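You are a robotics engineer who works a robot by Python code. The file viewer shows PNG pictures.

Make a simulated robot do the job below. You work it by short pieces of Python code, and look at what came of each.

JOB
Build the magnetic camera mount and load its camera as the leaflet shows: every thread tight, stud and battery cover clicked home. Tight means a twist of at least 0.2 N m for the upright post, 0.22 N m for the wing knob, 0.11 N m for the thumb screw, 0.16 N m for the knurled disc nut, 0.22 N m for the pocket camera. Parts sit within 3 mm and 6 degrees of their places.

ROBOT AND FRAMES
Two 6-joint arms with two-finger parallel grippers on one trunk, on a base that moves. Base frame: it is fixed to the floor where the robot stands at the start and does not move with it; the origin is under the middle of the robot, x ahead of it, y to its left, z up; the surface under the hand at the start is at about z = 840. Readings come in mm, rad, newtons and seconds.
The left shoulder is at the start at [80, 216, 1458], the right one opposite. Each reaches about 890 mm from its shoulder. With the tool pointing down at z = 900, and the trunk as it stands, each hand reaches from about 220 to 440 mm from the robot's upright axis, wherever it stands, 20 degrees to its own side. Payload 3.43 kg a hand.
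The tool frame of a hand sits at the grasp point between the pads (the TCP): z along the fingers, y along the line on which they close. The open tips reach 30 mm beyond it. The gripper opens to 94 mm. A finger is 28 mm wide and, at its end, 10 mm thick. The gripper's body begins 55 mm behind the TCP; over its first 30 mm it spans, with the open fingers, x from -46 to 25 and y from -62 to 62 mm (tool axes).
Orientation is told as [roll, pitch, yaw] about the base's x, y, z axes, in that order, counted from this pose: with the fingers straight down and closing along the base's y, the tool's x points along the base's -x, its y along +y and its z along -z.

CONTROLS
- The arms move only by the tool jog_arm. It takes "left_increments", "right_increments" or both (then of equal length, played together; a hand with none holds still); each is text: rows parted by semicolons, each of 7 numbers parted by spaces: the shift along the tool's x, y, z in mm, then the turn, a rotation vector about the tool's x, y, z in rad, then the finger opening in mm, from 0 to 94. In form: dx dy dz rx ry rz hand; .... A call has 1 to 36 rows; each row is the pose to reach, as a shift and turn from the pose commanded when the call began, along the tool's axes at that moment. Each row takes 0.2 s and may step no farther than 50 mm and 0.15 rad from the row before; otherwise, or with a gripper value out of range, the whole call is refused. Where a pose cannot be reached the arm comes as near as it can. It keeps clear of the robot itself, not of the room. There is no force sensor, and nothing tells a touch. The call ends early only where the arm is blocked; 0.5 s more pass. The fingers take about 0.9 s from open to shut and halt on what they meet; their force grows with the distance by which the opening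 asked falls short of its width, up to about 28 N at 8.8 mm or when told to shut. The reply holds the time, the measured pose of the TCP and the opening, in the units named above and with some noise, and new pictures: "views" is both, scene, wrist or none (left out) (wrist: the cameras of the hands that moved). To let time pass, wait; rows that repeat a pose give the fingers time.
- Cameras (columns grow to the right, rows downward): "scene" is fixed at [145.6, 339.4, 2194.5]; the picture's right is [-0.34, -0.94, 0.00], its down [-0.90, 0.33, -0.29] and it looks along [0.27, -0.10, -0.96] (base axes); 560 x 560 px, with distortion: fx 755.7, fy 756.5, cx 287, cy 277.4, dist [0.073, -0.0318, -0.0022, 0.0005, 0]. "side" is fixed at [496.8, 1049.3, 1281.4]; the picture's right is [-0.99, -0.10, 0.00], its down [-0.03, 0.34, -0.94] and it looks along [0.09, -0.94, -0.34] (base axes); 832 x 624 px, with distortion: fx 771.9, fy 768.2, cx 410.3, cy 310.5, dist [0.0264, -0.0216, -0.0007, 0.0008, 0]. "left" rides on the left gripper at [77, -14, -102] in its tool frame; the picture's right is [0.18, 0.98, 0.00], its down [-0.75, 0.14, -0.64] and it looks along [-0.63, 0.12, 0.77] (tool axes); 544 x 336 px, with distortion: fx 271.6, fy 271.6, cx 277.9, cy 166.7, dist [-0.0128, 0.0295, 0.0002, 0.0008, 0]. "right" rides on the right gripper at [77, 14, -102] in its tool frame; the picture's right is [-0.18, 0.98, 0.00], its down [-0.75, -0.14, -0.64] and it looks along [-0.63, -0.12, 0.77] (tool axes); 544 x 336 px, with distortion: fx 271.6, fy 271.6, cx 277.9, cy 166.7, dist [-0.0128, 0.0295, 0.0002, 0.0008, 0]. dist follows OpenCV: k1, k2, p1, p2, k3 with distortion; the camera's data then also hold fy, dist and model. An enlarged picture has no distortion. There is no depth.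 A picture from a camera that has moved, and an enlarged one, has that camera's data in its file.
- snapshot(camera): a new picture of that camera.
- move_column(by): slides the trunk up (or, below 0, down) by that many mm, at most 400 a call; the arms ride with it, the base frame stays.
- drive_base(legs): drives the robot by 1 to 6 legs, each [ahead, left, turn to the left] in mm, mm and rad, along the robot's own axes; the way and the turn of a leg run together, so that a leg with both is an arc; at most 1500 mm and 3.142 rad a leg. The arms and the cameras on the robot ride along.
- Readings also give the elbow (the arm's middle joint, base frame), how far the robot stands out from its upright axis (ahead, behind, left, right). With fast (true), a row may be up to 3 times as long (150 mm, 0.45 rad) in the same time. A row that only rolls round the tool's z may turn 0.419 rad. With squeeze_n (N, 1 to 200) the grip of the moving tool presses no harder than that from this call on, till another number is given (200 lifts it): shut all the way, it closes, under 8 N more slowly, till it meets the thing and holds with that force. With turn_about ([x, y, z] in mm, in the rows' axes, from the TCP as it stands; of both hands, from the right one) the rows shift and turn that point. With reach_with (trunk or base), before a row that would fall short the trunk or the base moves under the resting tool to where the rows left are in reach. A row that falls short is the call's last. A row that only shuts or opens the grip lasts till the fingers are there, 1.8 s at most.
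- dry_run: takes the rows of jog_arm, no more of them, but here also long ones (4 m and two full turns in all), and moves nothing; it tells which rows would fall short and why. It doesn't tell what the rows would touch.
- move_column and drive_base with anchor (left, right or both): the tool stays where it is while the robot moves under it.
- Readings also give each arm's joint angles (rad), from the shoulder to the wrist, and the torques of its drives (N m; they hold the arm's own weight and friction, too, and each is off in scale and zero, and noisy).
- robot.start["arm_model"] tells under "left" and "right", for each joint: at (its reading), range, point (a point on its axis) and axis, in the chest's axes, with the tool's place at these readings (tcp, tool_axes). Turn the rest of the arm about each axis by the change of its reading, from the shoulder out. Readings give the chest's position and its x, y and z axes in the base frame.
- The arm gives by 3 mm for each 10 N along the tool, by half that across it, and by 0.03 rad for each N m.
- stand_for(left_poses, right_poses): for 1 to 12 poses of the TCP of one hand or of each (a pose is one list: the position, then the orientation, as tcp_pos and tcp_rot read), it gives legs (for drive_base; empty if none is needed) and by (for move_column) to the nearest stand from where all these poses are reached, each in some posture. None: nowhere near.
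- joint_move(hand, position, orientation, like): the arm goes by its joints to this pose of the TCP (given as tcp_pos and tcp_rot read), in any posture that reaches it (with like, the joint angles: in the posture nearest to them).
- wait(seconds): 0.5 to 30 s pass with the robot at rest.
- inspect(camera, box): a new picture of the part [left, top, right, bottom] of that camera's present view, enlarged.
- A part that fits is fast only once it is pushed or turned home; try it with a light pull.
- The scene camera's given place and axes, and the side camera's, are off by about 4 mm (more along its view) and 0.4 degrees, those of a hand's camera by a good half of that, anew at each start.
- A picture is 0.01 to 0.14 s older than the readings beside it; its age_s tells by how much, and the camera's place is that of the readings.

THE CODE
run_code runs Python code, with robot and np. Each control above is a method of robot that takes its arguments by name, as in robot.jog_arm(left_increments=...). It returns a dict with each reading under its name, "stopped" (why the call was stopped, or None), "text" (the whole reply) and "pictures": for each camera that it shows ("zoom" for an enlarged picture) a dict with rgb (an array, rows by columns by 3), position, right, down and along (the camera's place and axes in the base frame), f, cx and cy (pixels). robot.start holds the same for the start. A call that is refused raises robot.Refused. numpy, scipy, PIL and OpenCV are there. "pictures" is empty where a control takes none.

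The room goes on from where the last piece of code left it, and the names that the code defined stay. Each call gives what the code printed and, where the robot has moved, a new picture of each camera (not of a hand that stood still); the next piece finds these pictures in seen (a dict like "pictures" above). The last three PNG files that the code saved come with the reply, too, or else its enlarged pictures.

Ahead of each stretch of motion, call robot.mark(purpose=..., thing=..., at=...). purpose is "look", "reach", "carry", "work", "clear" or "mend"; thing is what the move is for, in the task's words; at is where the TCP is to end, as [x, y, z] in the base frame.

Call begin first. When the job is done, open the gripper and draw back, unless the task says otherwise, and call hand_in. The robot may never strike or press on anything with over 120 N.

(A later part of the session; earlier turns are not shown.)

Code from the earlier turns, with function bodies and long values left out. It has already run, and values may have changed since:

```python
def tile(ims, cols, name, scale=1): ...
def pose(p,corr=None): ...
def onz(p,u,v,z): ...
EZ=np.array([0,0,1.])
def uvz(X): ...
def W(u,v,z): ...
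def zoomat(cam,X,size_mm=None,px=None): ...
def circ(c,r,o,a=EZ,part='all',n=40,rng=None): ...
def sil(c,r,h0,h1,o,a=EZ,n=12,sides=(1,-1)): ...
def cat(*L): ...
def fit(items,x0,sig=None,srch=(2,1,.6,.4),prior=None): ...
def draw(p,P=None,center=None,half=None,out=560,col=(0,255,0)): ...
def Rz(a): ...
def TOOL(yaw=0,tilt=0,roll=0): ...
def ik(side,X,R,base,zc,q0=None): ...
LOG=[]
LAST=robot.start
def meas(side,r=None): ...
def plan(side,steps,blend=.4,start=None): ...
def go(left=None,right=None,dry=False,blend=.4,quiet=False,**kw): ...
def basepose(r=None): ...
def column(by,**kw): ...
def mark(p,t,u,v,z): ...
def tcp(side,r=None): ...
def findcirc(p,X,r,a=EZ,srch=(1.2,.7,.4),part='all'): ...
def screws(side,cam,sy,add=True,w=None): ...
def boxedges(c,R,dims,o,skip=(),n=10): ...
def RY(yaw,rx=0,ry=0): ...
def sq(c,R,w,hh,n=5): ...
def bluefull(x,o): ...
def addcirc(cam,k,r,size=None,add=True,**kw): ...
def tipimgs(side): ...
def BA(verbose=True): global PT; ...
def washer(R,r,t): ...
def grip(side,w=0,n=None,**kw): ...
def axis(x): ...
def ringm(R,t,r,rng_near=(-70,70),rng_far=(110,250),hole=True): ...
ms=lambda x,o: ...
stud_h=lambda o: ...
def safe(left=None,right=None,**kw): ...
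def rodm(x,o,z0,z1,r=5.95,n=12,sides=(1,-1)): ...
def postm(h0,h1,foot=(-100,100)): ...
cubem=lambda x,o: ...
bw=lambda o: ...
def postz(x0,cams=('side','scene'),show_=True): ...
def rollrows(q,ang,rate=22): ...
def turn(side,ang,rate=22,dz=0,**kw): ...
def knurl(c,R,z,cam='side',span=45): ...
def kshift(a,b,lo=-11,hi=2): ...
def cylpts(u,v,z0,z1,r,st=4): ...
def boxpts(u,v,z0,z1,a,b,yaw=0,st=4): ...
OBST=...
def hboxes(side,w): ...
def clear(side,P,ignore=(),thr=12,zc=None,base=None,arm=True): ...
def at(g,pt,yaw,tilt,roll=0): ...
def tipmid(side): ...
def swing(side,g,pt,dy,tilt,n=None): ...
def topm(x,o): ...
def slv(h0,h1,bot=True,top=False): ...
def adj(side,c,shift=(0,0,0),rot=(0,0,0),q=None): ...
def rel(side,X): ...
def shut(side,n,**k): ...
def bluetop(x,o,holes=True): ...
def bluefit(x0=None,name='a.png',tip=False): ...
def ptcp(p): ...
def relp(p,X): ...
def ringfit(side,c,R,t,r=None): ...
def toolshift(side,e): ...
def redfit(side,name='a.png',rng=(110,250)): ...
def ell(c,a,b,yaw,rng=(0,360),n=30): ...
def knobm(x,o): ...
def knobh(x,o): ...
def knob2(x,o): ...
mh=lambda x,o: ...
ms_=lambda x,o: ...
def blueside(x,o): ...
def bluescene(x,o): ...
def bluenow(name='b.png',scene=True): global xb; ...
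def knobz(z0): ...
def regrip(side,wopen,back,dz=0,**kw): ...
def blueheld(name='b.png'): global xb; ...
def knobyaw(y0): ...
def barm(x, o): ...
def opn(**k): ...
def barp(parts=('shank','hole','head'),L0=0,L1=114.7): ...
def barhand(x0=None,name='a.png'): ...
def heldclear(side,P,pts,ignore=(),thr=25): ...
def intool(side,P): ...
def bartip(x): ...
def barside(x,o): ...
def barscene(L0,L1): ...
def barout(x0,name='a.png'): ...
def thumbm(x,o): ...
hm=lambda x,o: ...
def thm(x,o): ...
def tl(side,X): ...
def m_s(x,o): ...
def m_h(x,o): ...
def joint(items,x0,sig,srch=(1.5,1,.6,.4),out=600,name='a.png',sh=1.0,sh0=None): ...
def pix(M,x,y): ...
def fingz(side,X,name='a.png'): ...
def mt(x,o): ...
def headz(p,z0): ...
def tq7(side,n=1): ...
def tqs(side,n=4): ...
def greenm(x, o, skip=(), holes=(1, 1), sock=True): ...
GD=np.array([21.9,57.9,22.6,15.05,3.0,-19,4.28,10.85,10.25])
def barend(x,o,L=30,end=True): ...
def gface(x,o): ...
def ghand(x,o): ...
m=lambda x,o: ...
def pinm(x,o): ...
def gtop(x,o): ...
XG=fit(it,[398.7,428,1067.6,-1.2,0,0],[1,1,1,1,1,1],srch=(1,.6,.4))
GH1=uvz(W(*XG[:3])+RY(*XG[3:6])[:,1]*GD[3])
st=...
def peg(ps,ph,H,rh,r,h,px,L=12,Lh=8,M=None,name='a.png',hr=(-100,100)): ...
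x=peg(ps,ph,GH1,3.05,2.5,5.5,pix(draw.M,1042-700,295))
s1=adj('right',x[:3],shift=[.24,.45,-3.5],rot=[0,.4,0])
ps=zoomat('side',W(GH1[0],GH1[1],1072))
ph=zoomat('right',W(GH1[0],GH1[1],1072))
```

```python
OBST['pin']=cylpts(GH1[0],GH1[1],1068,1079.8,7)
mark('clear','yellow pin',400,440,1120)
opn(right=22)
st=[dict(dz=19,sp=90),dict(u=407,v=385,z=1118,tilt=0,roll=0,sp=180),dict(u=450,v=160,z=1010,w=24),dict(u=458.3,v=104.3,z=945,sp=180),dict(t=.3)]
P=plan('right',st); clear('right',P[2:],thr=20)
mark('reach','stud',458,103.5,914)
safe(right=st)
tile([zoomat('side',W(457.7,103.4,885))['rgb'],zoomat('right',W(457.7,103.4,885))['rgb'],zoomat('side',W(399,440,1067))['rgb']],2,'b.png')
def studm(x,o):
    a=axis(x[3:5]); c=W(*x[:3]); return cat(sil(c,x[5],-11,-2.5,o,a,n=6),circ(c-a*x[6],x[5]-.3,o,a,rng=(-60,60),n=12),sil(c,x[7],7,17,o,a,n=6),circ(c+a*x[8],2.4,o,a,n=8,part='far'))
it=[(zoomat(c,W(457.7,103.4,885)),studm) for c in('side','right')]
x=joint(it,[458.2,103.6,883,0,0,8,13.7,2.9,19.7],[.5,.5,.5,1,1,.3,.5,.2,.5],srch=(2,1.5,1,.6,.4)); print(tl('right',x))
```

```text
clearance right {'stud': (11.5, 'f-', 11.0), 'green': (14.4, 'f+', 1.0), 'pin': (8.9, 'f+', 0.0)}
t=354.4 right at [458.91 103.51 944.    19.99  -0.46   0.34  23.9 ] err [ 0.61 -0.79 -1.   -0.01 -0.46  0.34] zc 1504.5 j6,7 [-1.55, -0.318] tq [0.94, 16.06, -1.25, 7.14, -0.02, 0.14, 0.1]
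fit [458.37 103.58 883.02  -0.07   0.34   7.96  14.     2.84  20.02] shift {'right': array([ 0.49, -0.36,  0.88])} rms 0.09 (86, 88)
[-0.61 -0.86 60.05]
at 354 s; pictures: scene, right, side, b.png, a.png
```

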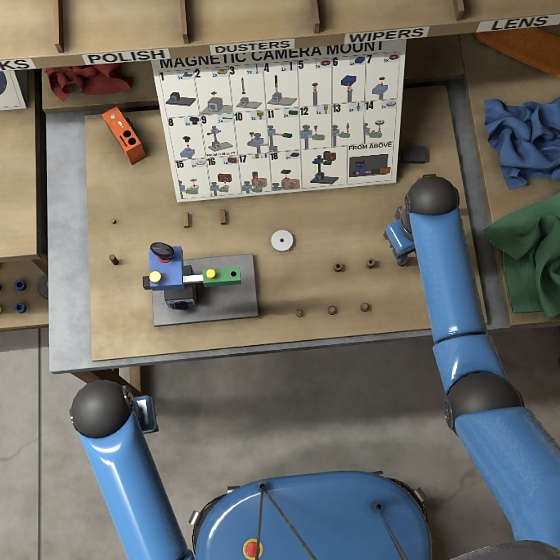

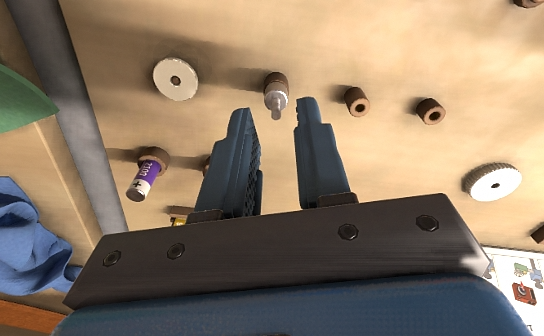

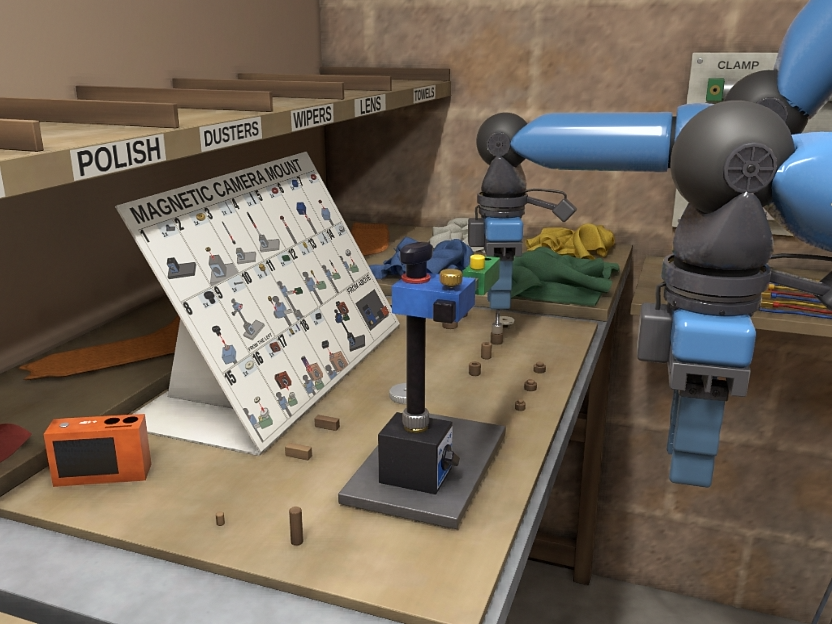

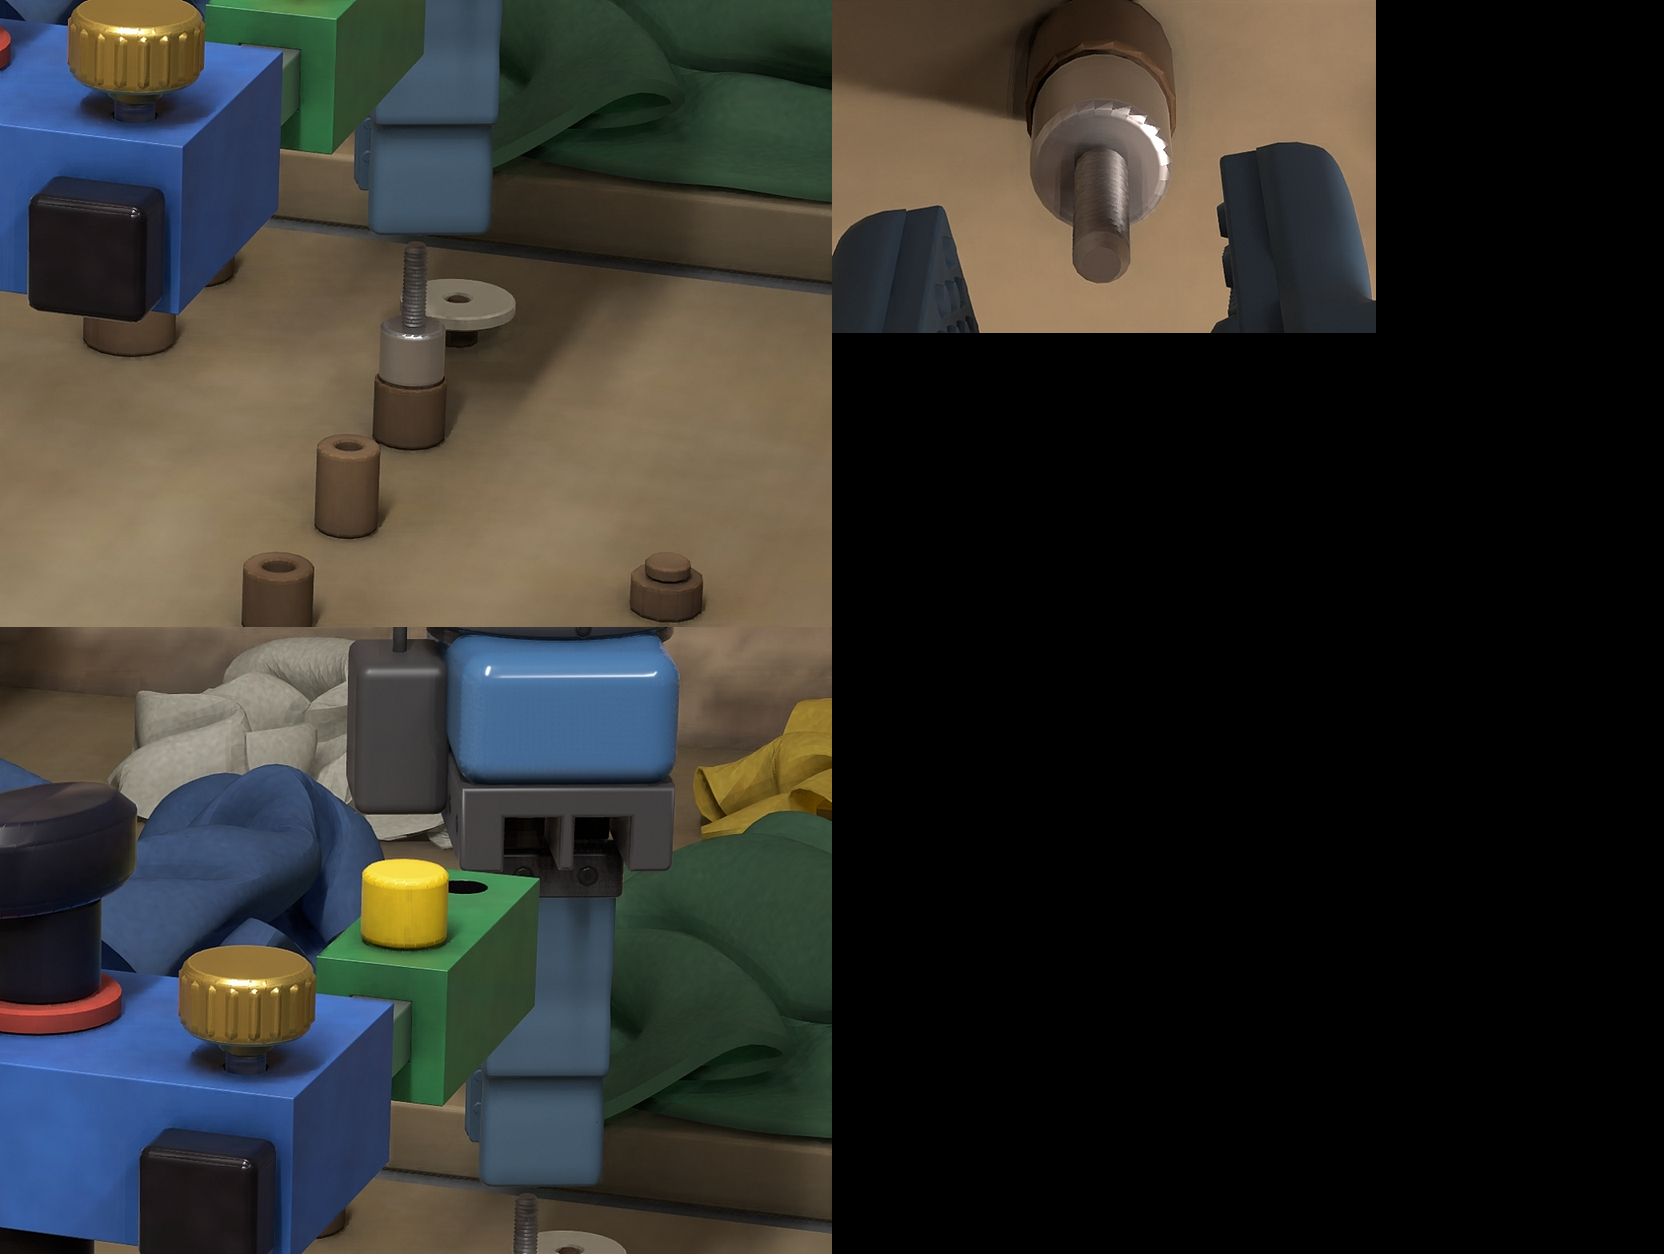

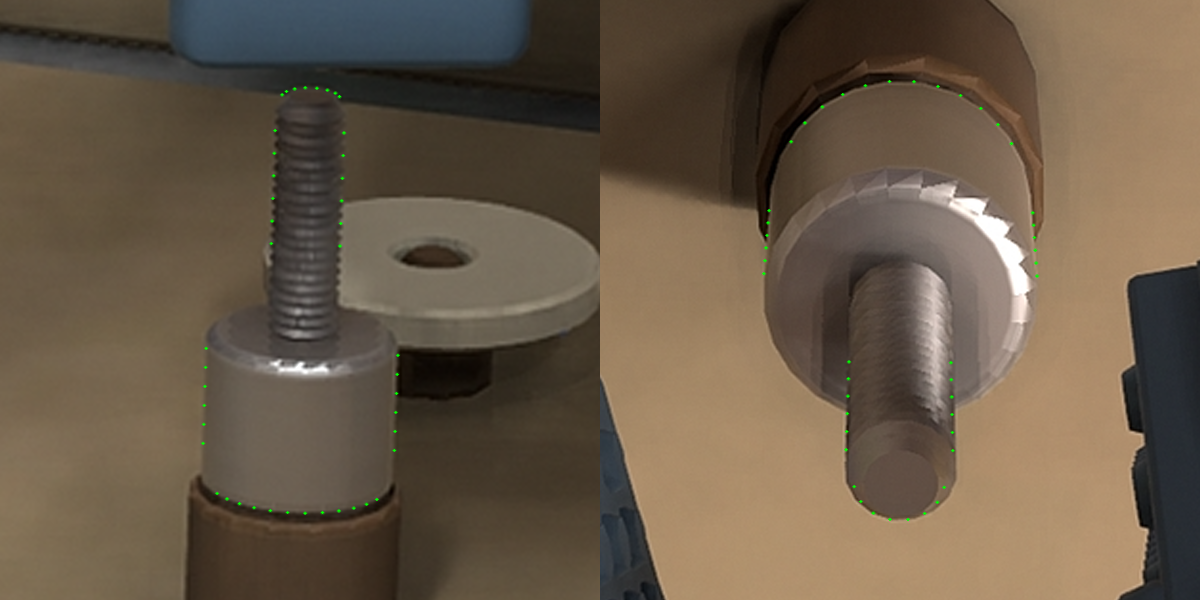

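```python
e=tl('right',x); sft=toolshift('right',e-[0,0,30.6])
go(right=[dict(u=410,v=370,z=1120),dict(u=402,v=395,z=1132),dict(u=399.2,v=409.5,z=1132)],dry=True)
it=[(zoomat('side',W(399,430,1060)),lambda x,o:tuple(a[28:] for a in gtop(x,o))),(zoomat('scene',W(399,430,1060)),lambda x,o:tuple(a[14:] for a in gtop(x,o)))]
XG=fit(it,XG,[1,1,1,1,1,1],srch=(1,.6,.4)); GH2=uvz(W(*XG[:3])+RY(*XG[3:6])[:,1]*GD[5]); print(XG,fit.rms,GH2)
```

```text
11 rows: every row is in reach
[ 400.04  427.89 1067.69   -0.67   -0.27    0.07] 0.1144881953995071 [ 399.82  408.89 1067.78]
at 354 s; pictures: scene, side, 726_zoom.png, 727_zoom.png
```

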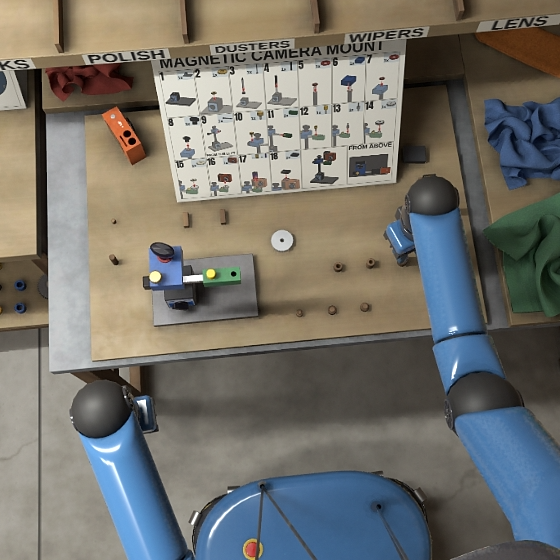

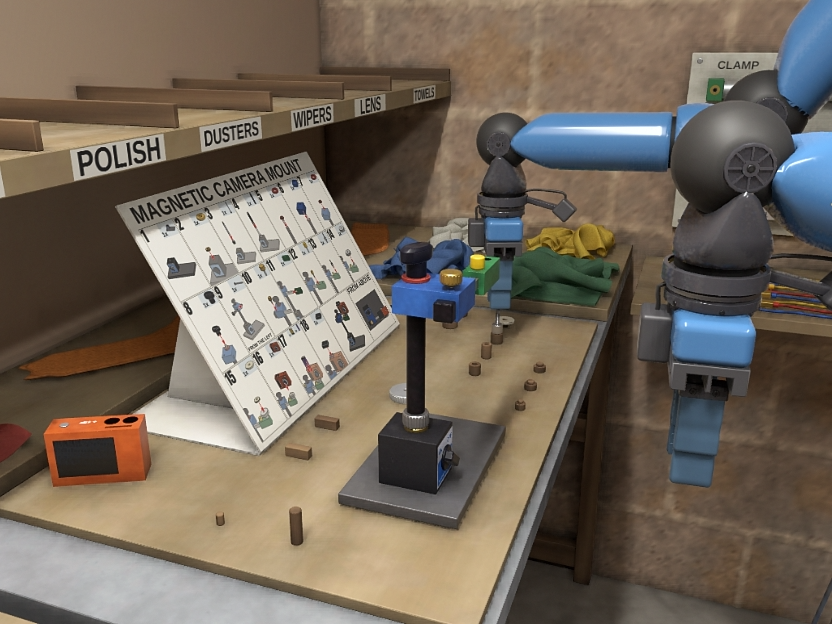

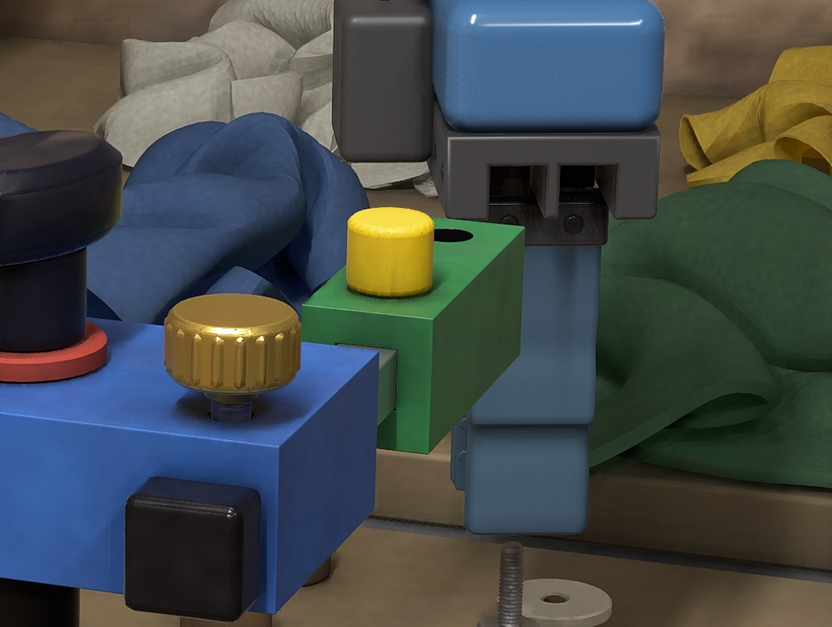

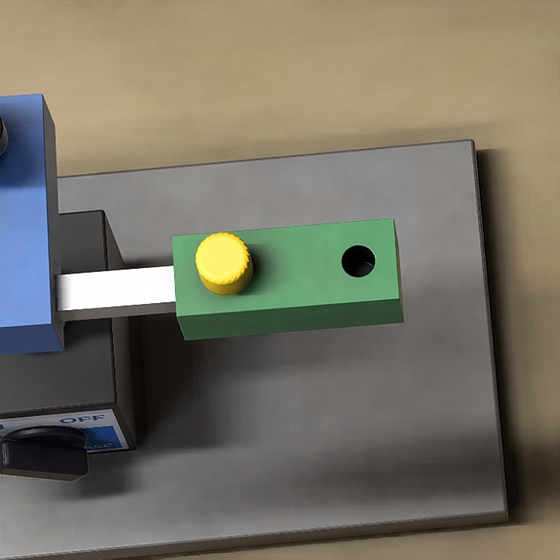

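```python
safe(right=[dict(du=sft['du'],dv=sft['dv'],dz=-12,sp=90,w=20),dict(dz=sft['dz']+12,w=14,sp=60)])
shut('right',24)
print(meas('right')[6])
assert meas('right')[6]>2
del OBST['stud']
mark('carry','stud',GH2[0],GH2[1],1112)
st=[dict(dz=24,sp=70),dict(u=440,v=230,z=1065),dict(u=408,v=365,z=1122),dict(u=403,v=388,z=1133,sp=120),dict(u=GH2[0]+.6,v=GH2[1]+1,z=1132.5,sp=100),dict(t=.3)]
P=plan('right',st); P[:,6]=6; clear('right',P,thr=25); heldclear('right',P,np.array([[0,0,60.],[0,0,45]]))
go(right=st,dry=True)
```

```text
t=356.3 right at [457.89 104.28 913.2   20.11  -0.17   0.17  17.6 ] err [-1.28  0.58 -2.35  0.11 -0.17  0.17] zc 1504.5 j6,7 [-1.438, -0.316] tq [1.05, 17.25, -1.18, 6.53, 0.06, 0.3, 0.06]
t=357.2 right at [459.42 103.54 914.4   20.11  -0.17   0.17   4.6 ] err [ 0.25 -0.16 -1.15  0.11 -0.17  0.17] zc 1504.5 j6,7 [-1.442, -0.316] tq [0.99, 16.73, -1.3, 6.71, 0.09, 0.36, 0.04]
4.6
clearance right {}
held {'table': (7.7, np.float64(0.0)), 'bar': (13.0, np.float64(13.7)), 'green': (4.9, np.float64(11.0))}
15 rows: every row is in reach
at 357 s; pictures: scene, right, side
```

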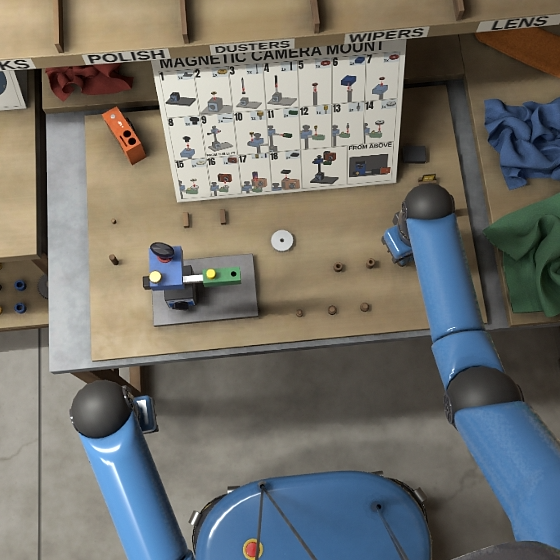

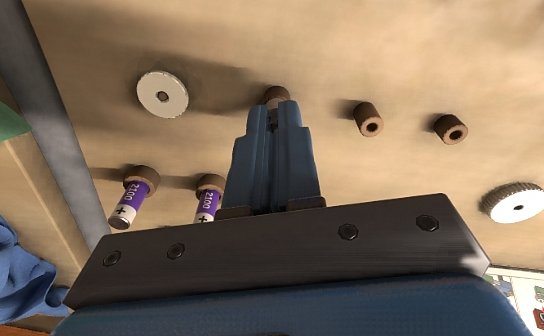

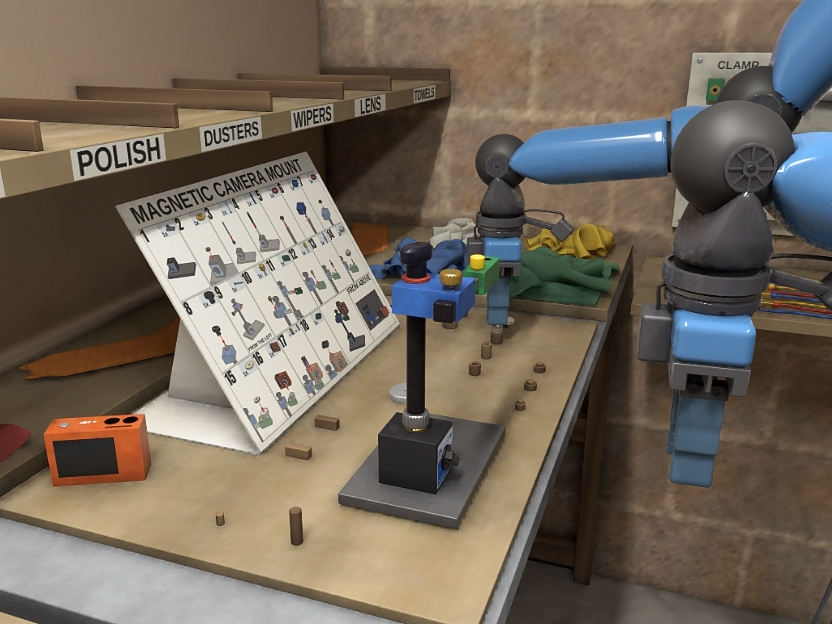

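```python
safe(right=st)
ps=zoomat('side',W(GH2[0],GH2[1],1078)); ph=zoomat('right',W(GH2[0],GH2[1],1072))
tile([draw(ps,None,W(GH2[0],GH2[1],1082),130,700),draw(ph,None,W(GH2[0],GH2[1],1072),130,700)],2,'a.png')
```

```text
t=360.3 right at [ 400.07  409.03 1131.     20.11   -0.17    0.17    4.6 ] err [-0.35 -0.86 -1.5   0.11 -0.17  0.17] zc 1504.5 j6,7 [-2.002, 0.276] tq [1.34, 19.13, -1.17, 7.15, 0.15, 0.23, 0.01]
at 360 s; pictures: scene, right, side, a.png
```

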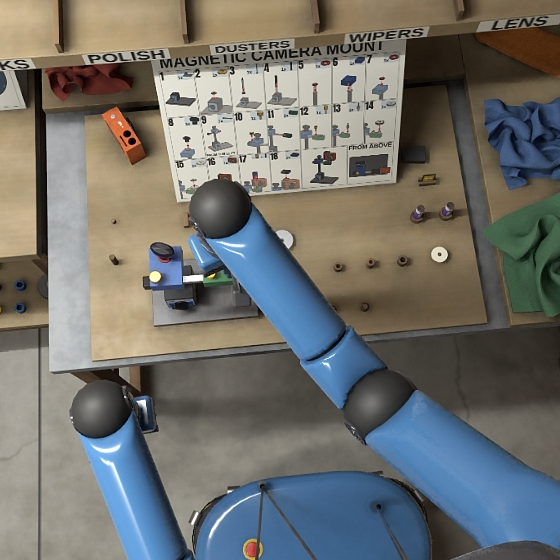

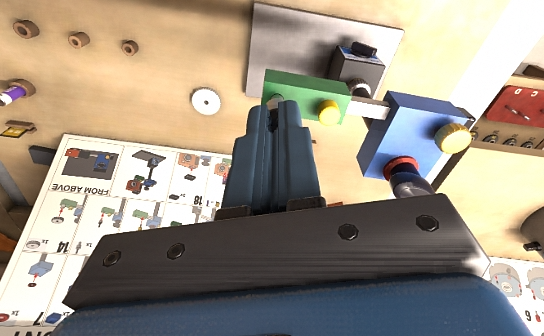

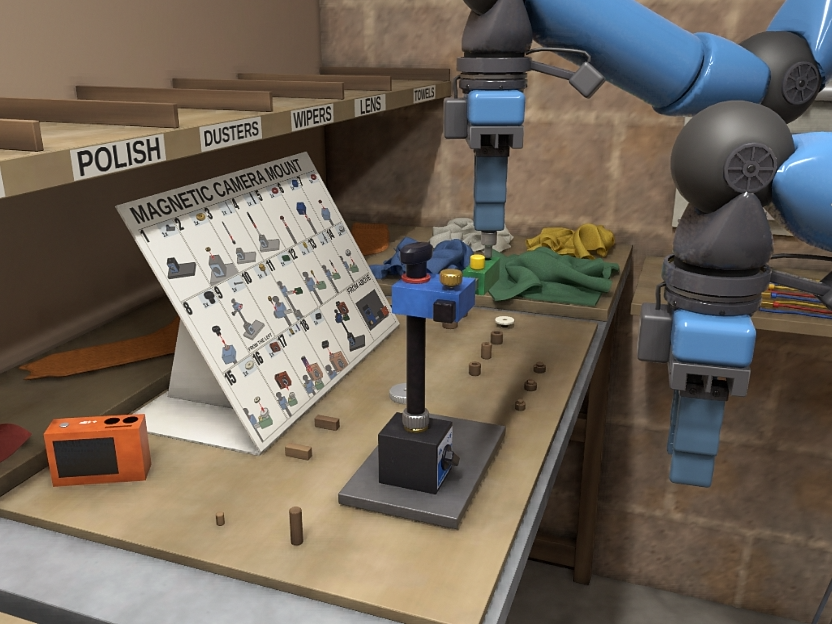

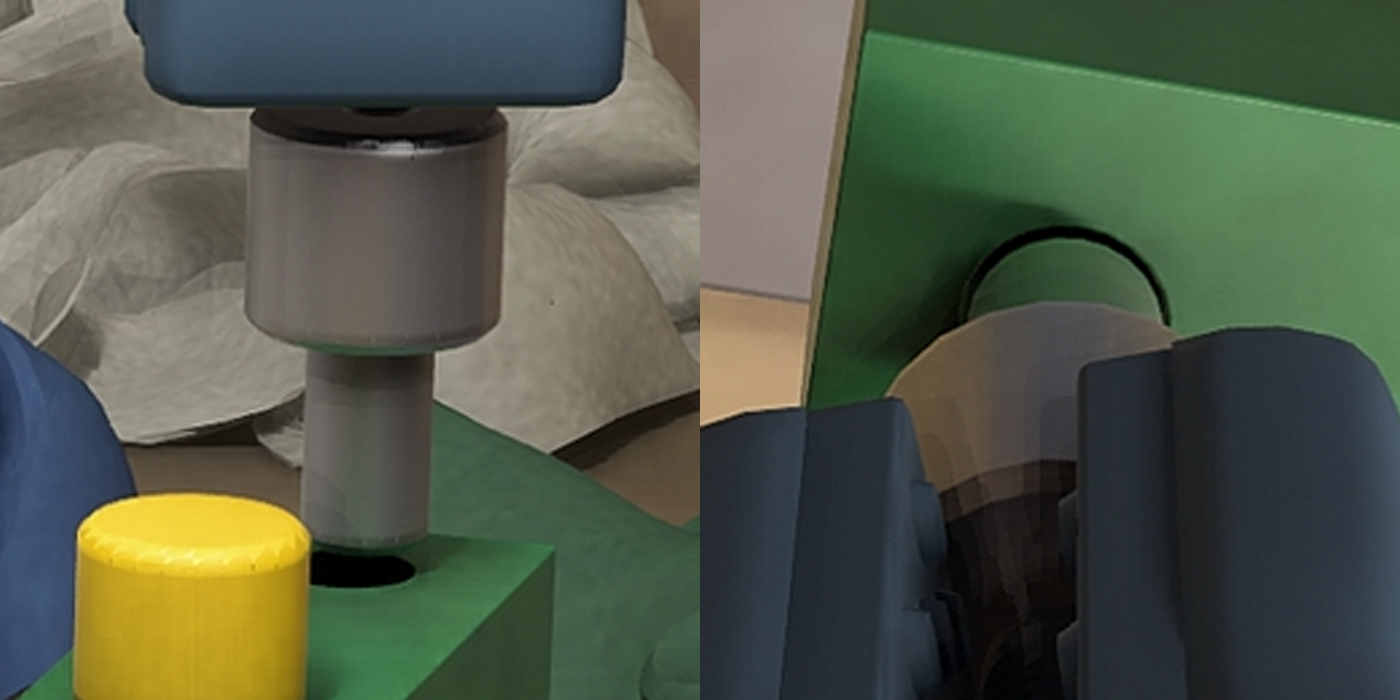

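```python
H=GH2
def m_s(x,o):
    c=W(*x[:3]); a=axis(x[3:5]); return cat(circ(W(*H[:3]),4.3,o,n=10,rng=(-10,110)),sil(c,x[5],3.5,11,o,a,n=8),circ(c,x[5]-.3,o,a,rng=(-30,60),n=8),sil(c,7.97,x[6]+2,x[6]+12,o,a,n=8),circ(c+a*x[6],7.4,o,a,rng=(-60,60),n=10))
def m_h(x,o):
    c=W(*x[:3]); a=axis(x[3:5]); return cat(circ(W(*H[:3]),4.3,o,n=14,rng=(-80,80)),circ(c+a*.5,x[5],o,a,rng=(-70,70),n=12),circ(c+a*(x[6]+.9),7.97,o,a,rng=(-60,35),n=10))
h0=uvz(onz(ph,*pix(draw.M,1064-700,322),H[2]))-H[:3]; print(h0)
x=joint([(ps,m_s),(ph,m_h)],[H[0]-1,H[1]-.3,H[2]+2.2,0,0,4,14],[1.5,1.5,1.5,1.5,1.5,.1,1],srch=(1.0,.6,.4,.25),sh0={'right':h0})
print('tip-hole',x[:3]-H[:3],'tip in tool',tl('right',x))
```

```text
[0.69 0.69 0.  ]
fit [ 398.66  408.45 1069.67    0.33    0.01    3.98   13.92] shift {'right': array([ 1.09,  1.03, -0.15])} rms 0.07 (92, 96)
tip-hole [-1.16 -0.44  1.89] tip in tool [ 0.02 -0.06 61.34]
at 360 s; pictures: a.png
```

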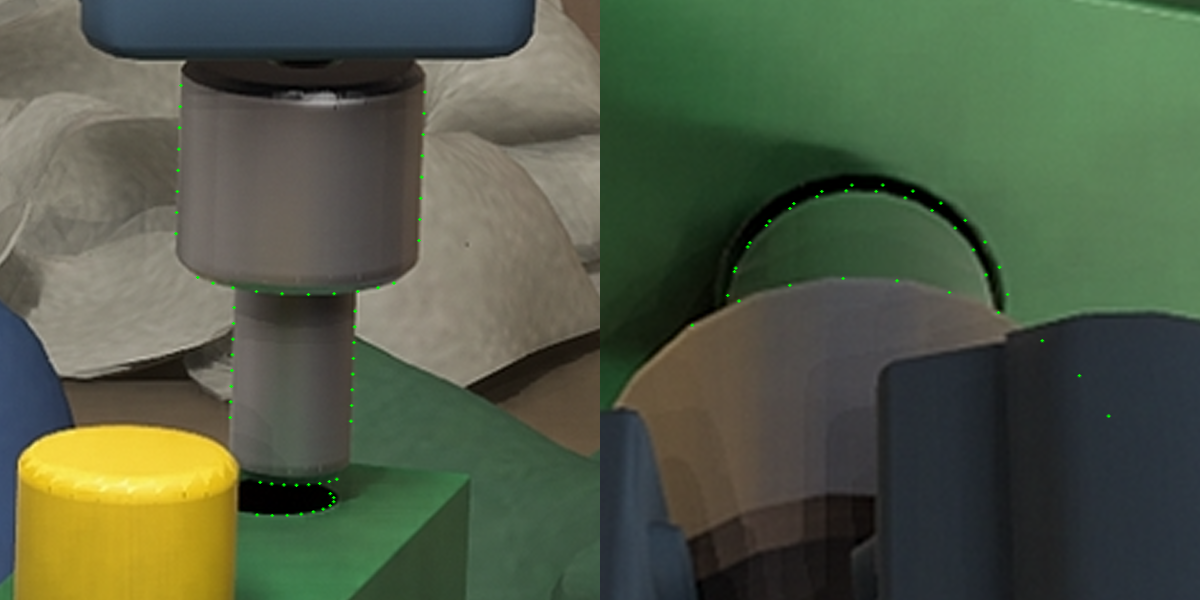

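```python
safe(right=[dict(du=1.16,dv=.42,t=.3),dict(dz=-17.5,sp=25),dict(t=.3)])
def studz(p,z0):
    def m(x,o):
        c=W(*x[:3]); return cat(sil(c,7.97,-11,-2,o,n=6,sides=(1,)),circ(c,6.9,o,rng=(10,60),n=8),circ(c-EZ*14,7.4,o,rng=(20,70),n=8))
    return m
ps=zoomat('side',W(GH2[0],GH2[1],1078)); ph=zoomat('right',W(GH2[0],GH2[1],1072))
tile([draw(ps,circ(W(*GH2),7.9,pose(ps)[0])[0],W(GH2[0],GH2[1],1075),100,700),draw(ph,None,W(GH2[0],GH2[1],1072),130,700)],2,'a.png')
```

```text
t=362.2 right at [ 400.75  409.2  1115.5    20.11   -0.17    0.17    4.6 ] err [-0.83 -1.11  0.5   0.11 -0.17  0.17] zc 1504.3 j6,7 [-1.958, 0.274] tq [0.93, 18.48, -1.21, 6.27, 0.15, 0.34, 0.05]
at 362 s; pictures: scene, right, side, a.png
```

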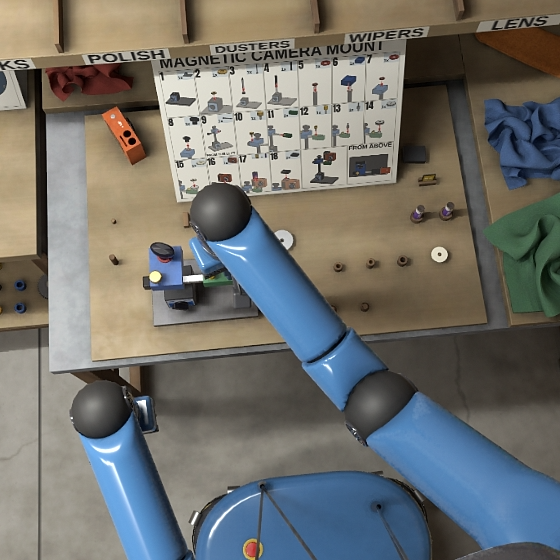

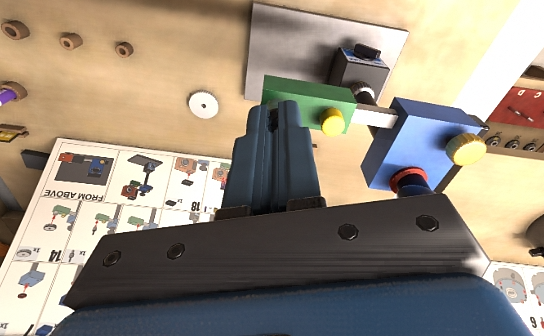

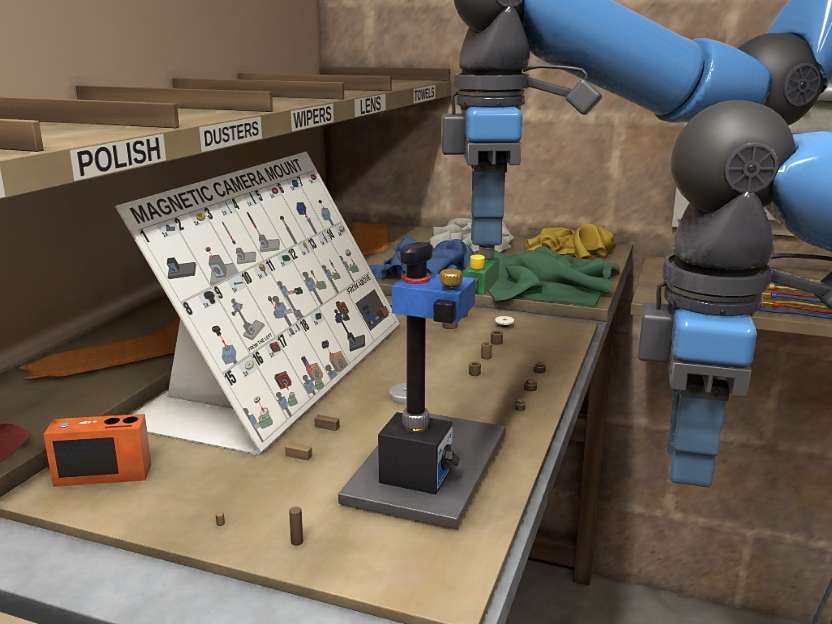

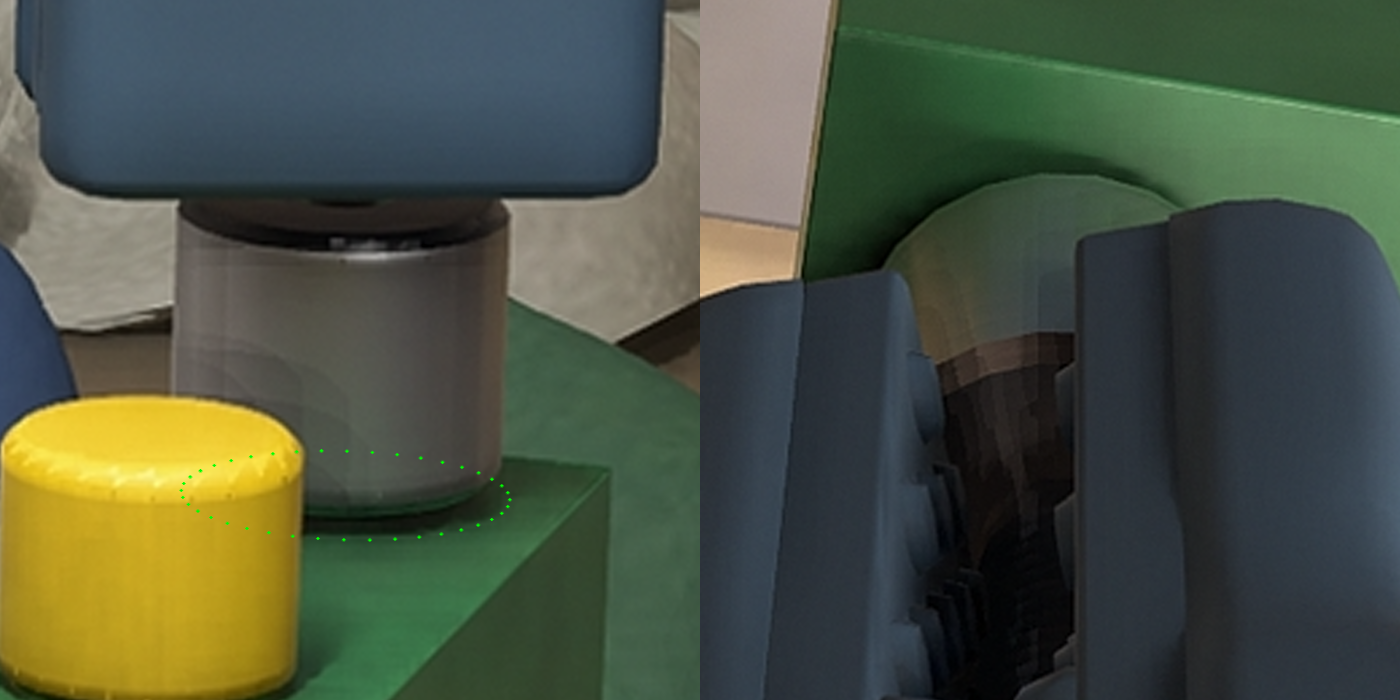

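```python
mark('work','stud',GH2[0],GH2[1],1112)
safe(right=[dict(dz=-6,sp=15),dict(t=.2)])
ps2=zoomat('side',W(GH2[0],GH2[1],1078))
tile([draw(p,circ(W(*GH2),7.9,pose(p)[0])[0],W(GH2[0],GH2[1],1075),100,700) for p in(ps,ps2)],2,'a.png')
```

```text
t=363.3 right at [ 401.98  409.63 1114.8    20.16    0.06    0.34    4.6 ] err [ 0.41 -0.68  5.8   0.16  0.06  0.34] zc 1504.6 j6,7 [-1.951, 0.272] tq [1.47, 13.99, -1.24, 3.66, 0.08, 0.98, 0.03]
at 363 s; pictures: scene, side, a.png
```

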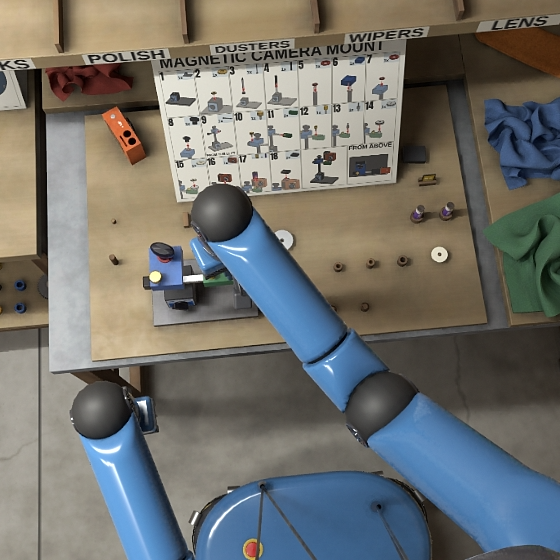

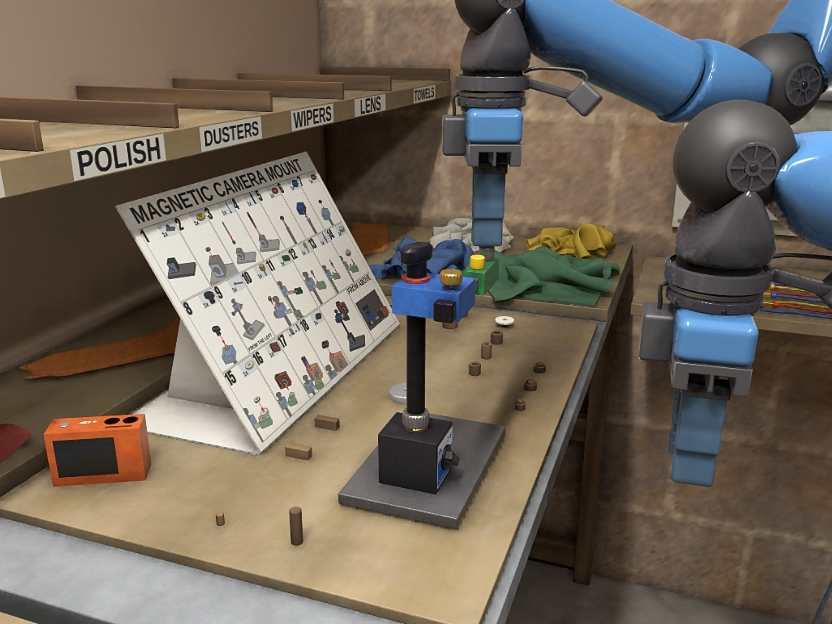

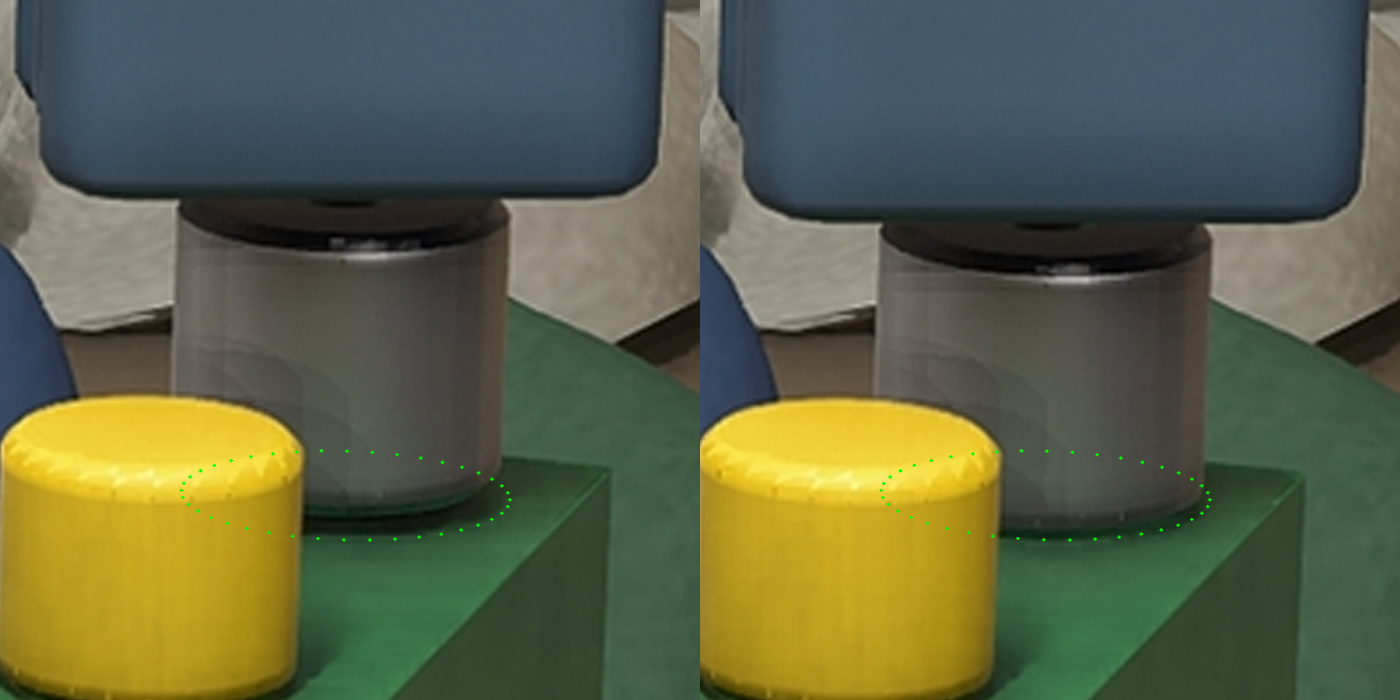

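```python
safe(right=[dict(dz=8.9,sp=20),dict(t=.3)])
ps3=zoomat('side',W(GH2[0],GH2[1],1078))
tile([draw(p,circ(W(*GH2),7.9,pose(p)[0])[0],W(GH2[0],GH2[1],1075),100,700) for p in(ps2,ps3)],2,'a.png')
```

```text
t=364.6 right at [ 401.12  408.99 1114.7    20.16   -0.23    0.17    4.6 ] err [-0.46 -1.32 -3.2   0.16 -0.23  0.17] zc 1504.6 j6,7 [-1.962, 0.274] tq [1.25, 21.8, -1.32, 7.67, 0.02, 0.38, 0.03]
at 365 s; pictures: scene, side, a.png
```

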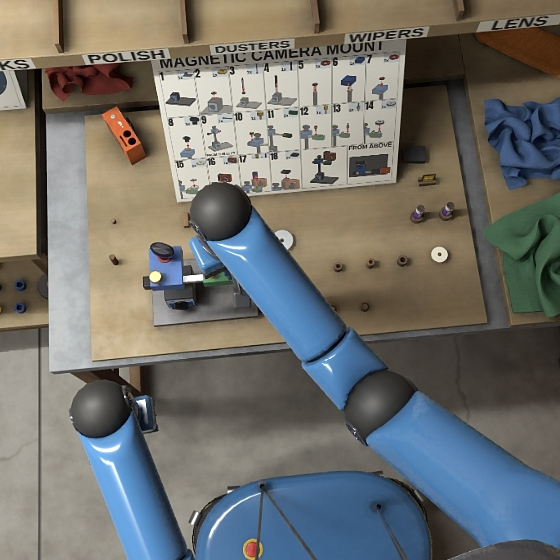

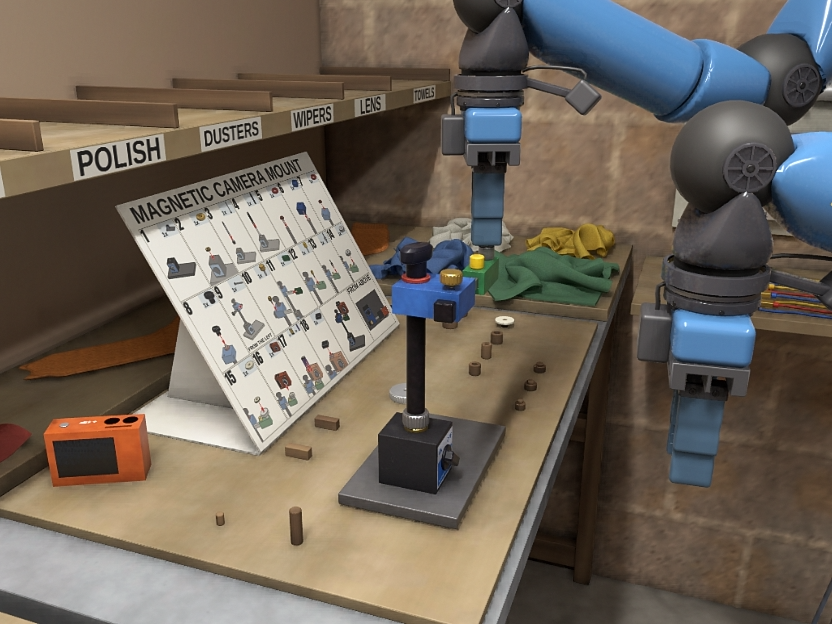

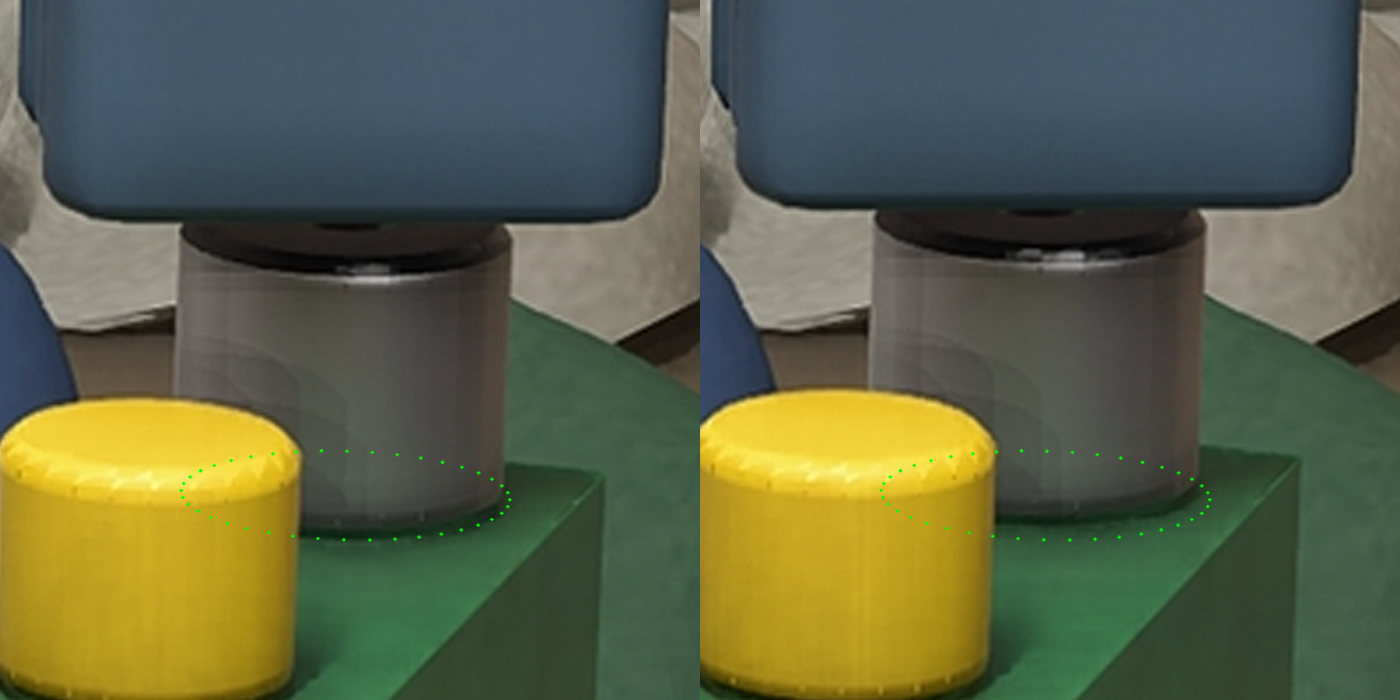

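```python
for z in(1135,1137,1139,1141): go(right=[dict(z=z,u=400.8,v=410)],dry=True)
print(LAST['text'][-900:])
b=basepose()
for zt in(1137,1150,1180,1195,1210,1225,1240):
    ok=[]
    for d in range(500,690,5):
        X=np.array([b[0],b[1],0])+Rz(b[2])@[79.7+d,-215.6,zt]
        if ik('right',X,TOOL(0),b,1506,[0,0,0,0,0,-1.5,0])[1]>.01: ok.append(d)
    print(zt,(min(ok),max(ok)) if ok else None)
print([(round(t,1),round(c['left'][3]),round(c['left'][2],1),d['left_joint torques'][6]) for t,c,d in LOG if 150<t<225])
```

```text
3 rows: every row is in reach
3 rows: every row is in reach
3 rows: every row is in reach
3 rows: right hand would fall short: row 3 (row 3: joint 5 at its end (1 is at the shoulder); short by 3.0 mm and 0.0 rad; no clear posture reaches the last pose from here; it does with the base -71.0 mm ahead and 71.0 to the left; it does with the tool turned by [0.262, 0.017, 0.0] rad about the base axes; with reach_with the robot looks for a place from which the rows are in reach)
time: 364.6
left_tcp_pos: [332.7, 522.3, 1000.7]
left_tcp_rot: [-0.004, 0.001, -0.168]
left_width: 32.3
left_joint angles: [0.288, -0.279, 0.0, 2.155, 0.002, -1.878, -0.201]
left_joint torques: [0.06, 3.6, -1.01, 7.53, 0.03, 0.04, 0.0]
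left_elbow: [16.0, 510.7, 1144.5]
right_tcp_pos: [491.0, 295.1, 1114.7]
right_tcp_rot: [0.003, 0.004, 0.098]
right_width: 4.6
right_joint angles: [-0.623, 0.641, 0.0, 1.316, 0.003, -1.962, 0.274]
right_joint torques: [1.25, 21.8, -1.32, 7.67, 0.02, 0.38, 0.03]
right_elbow: [204.1, 183.3, 1235.5]
right joints allow a turn about the tool's z of: [2.618, -3.142]
trunk travel left (down, up): [-836.0, 4.0]
robot x, y, heading: [-49.0, 324.6, -0.254]
stands out: [584.0, 372.0, 350.0, 369.0]
chest position: [-47.0, 324.7, 1504.6]
chest axes: [[0.9681, -0.2507, -0.0005], [0.2507, 0.9681, -0.0002], [0.0005, 0.0001, 1.0]]
1137 (560, 660)
1150 (575, 660)
1180 (600, 670)
1195 (610, 670)
1210 (620, 670)
1225 (625, 675)
1240 (635, 675)
[(150.4, 0, np.float64(1231.0), -0.03), (152.5, 0, np.float64(1231.0), -0.03), (156.6, 0, np.float64(1231.0), 0.0), (158.2, 87, np.float64(1231.0), -0.04), (162.3, 87, np.float64(931.0), 0.02), (163.7, 87, np.float64(908.0), 0.0), (165.0, 86, np.float64(886.3), 0.04), (166.0, 86, np.float64(886.3), 0.0), (170.4, 86, np.float64(1186.3), 0.0), (172.7, 120, np.float64(1125.0), -0.07), (174.6, 120, np.float64(1116.0), -0.03), (175.7, 120, np.float64(1112.4), 0.01), (179.3, -207, np.float64(1112.4), -0.04), (185.2, 130, np.float64(1114.4), -0.04), (189.3, -207, np.float64(1113.4), -0.05), (192.5, -207, np.float64(1113.4), -0.05), (194.8, -207, np.float64(1113.4), -0.04), (200.9, 130, np.float64(1113.7), -0.11), (205.0, -207, np.float64(1112.7), -0.02), (210.6, 130, np.float64(1113.0), -0.01), (215.1, -207, np.float64(1112.0), -0.03), (221.5, 130, np.float64(1112.3), 0.0), (224.8, -40, np.float64(1111.7), -0.16)]
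at 365 s; pictures: scene, side
```

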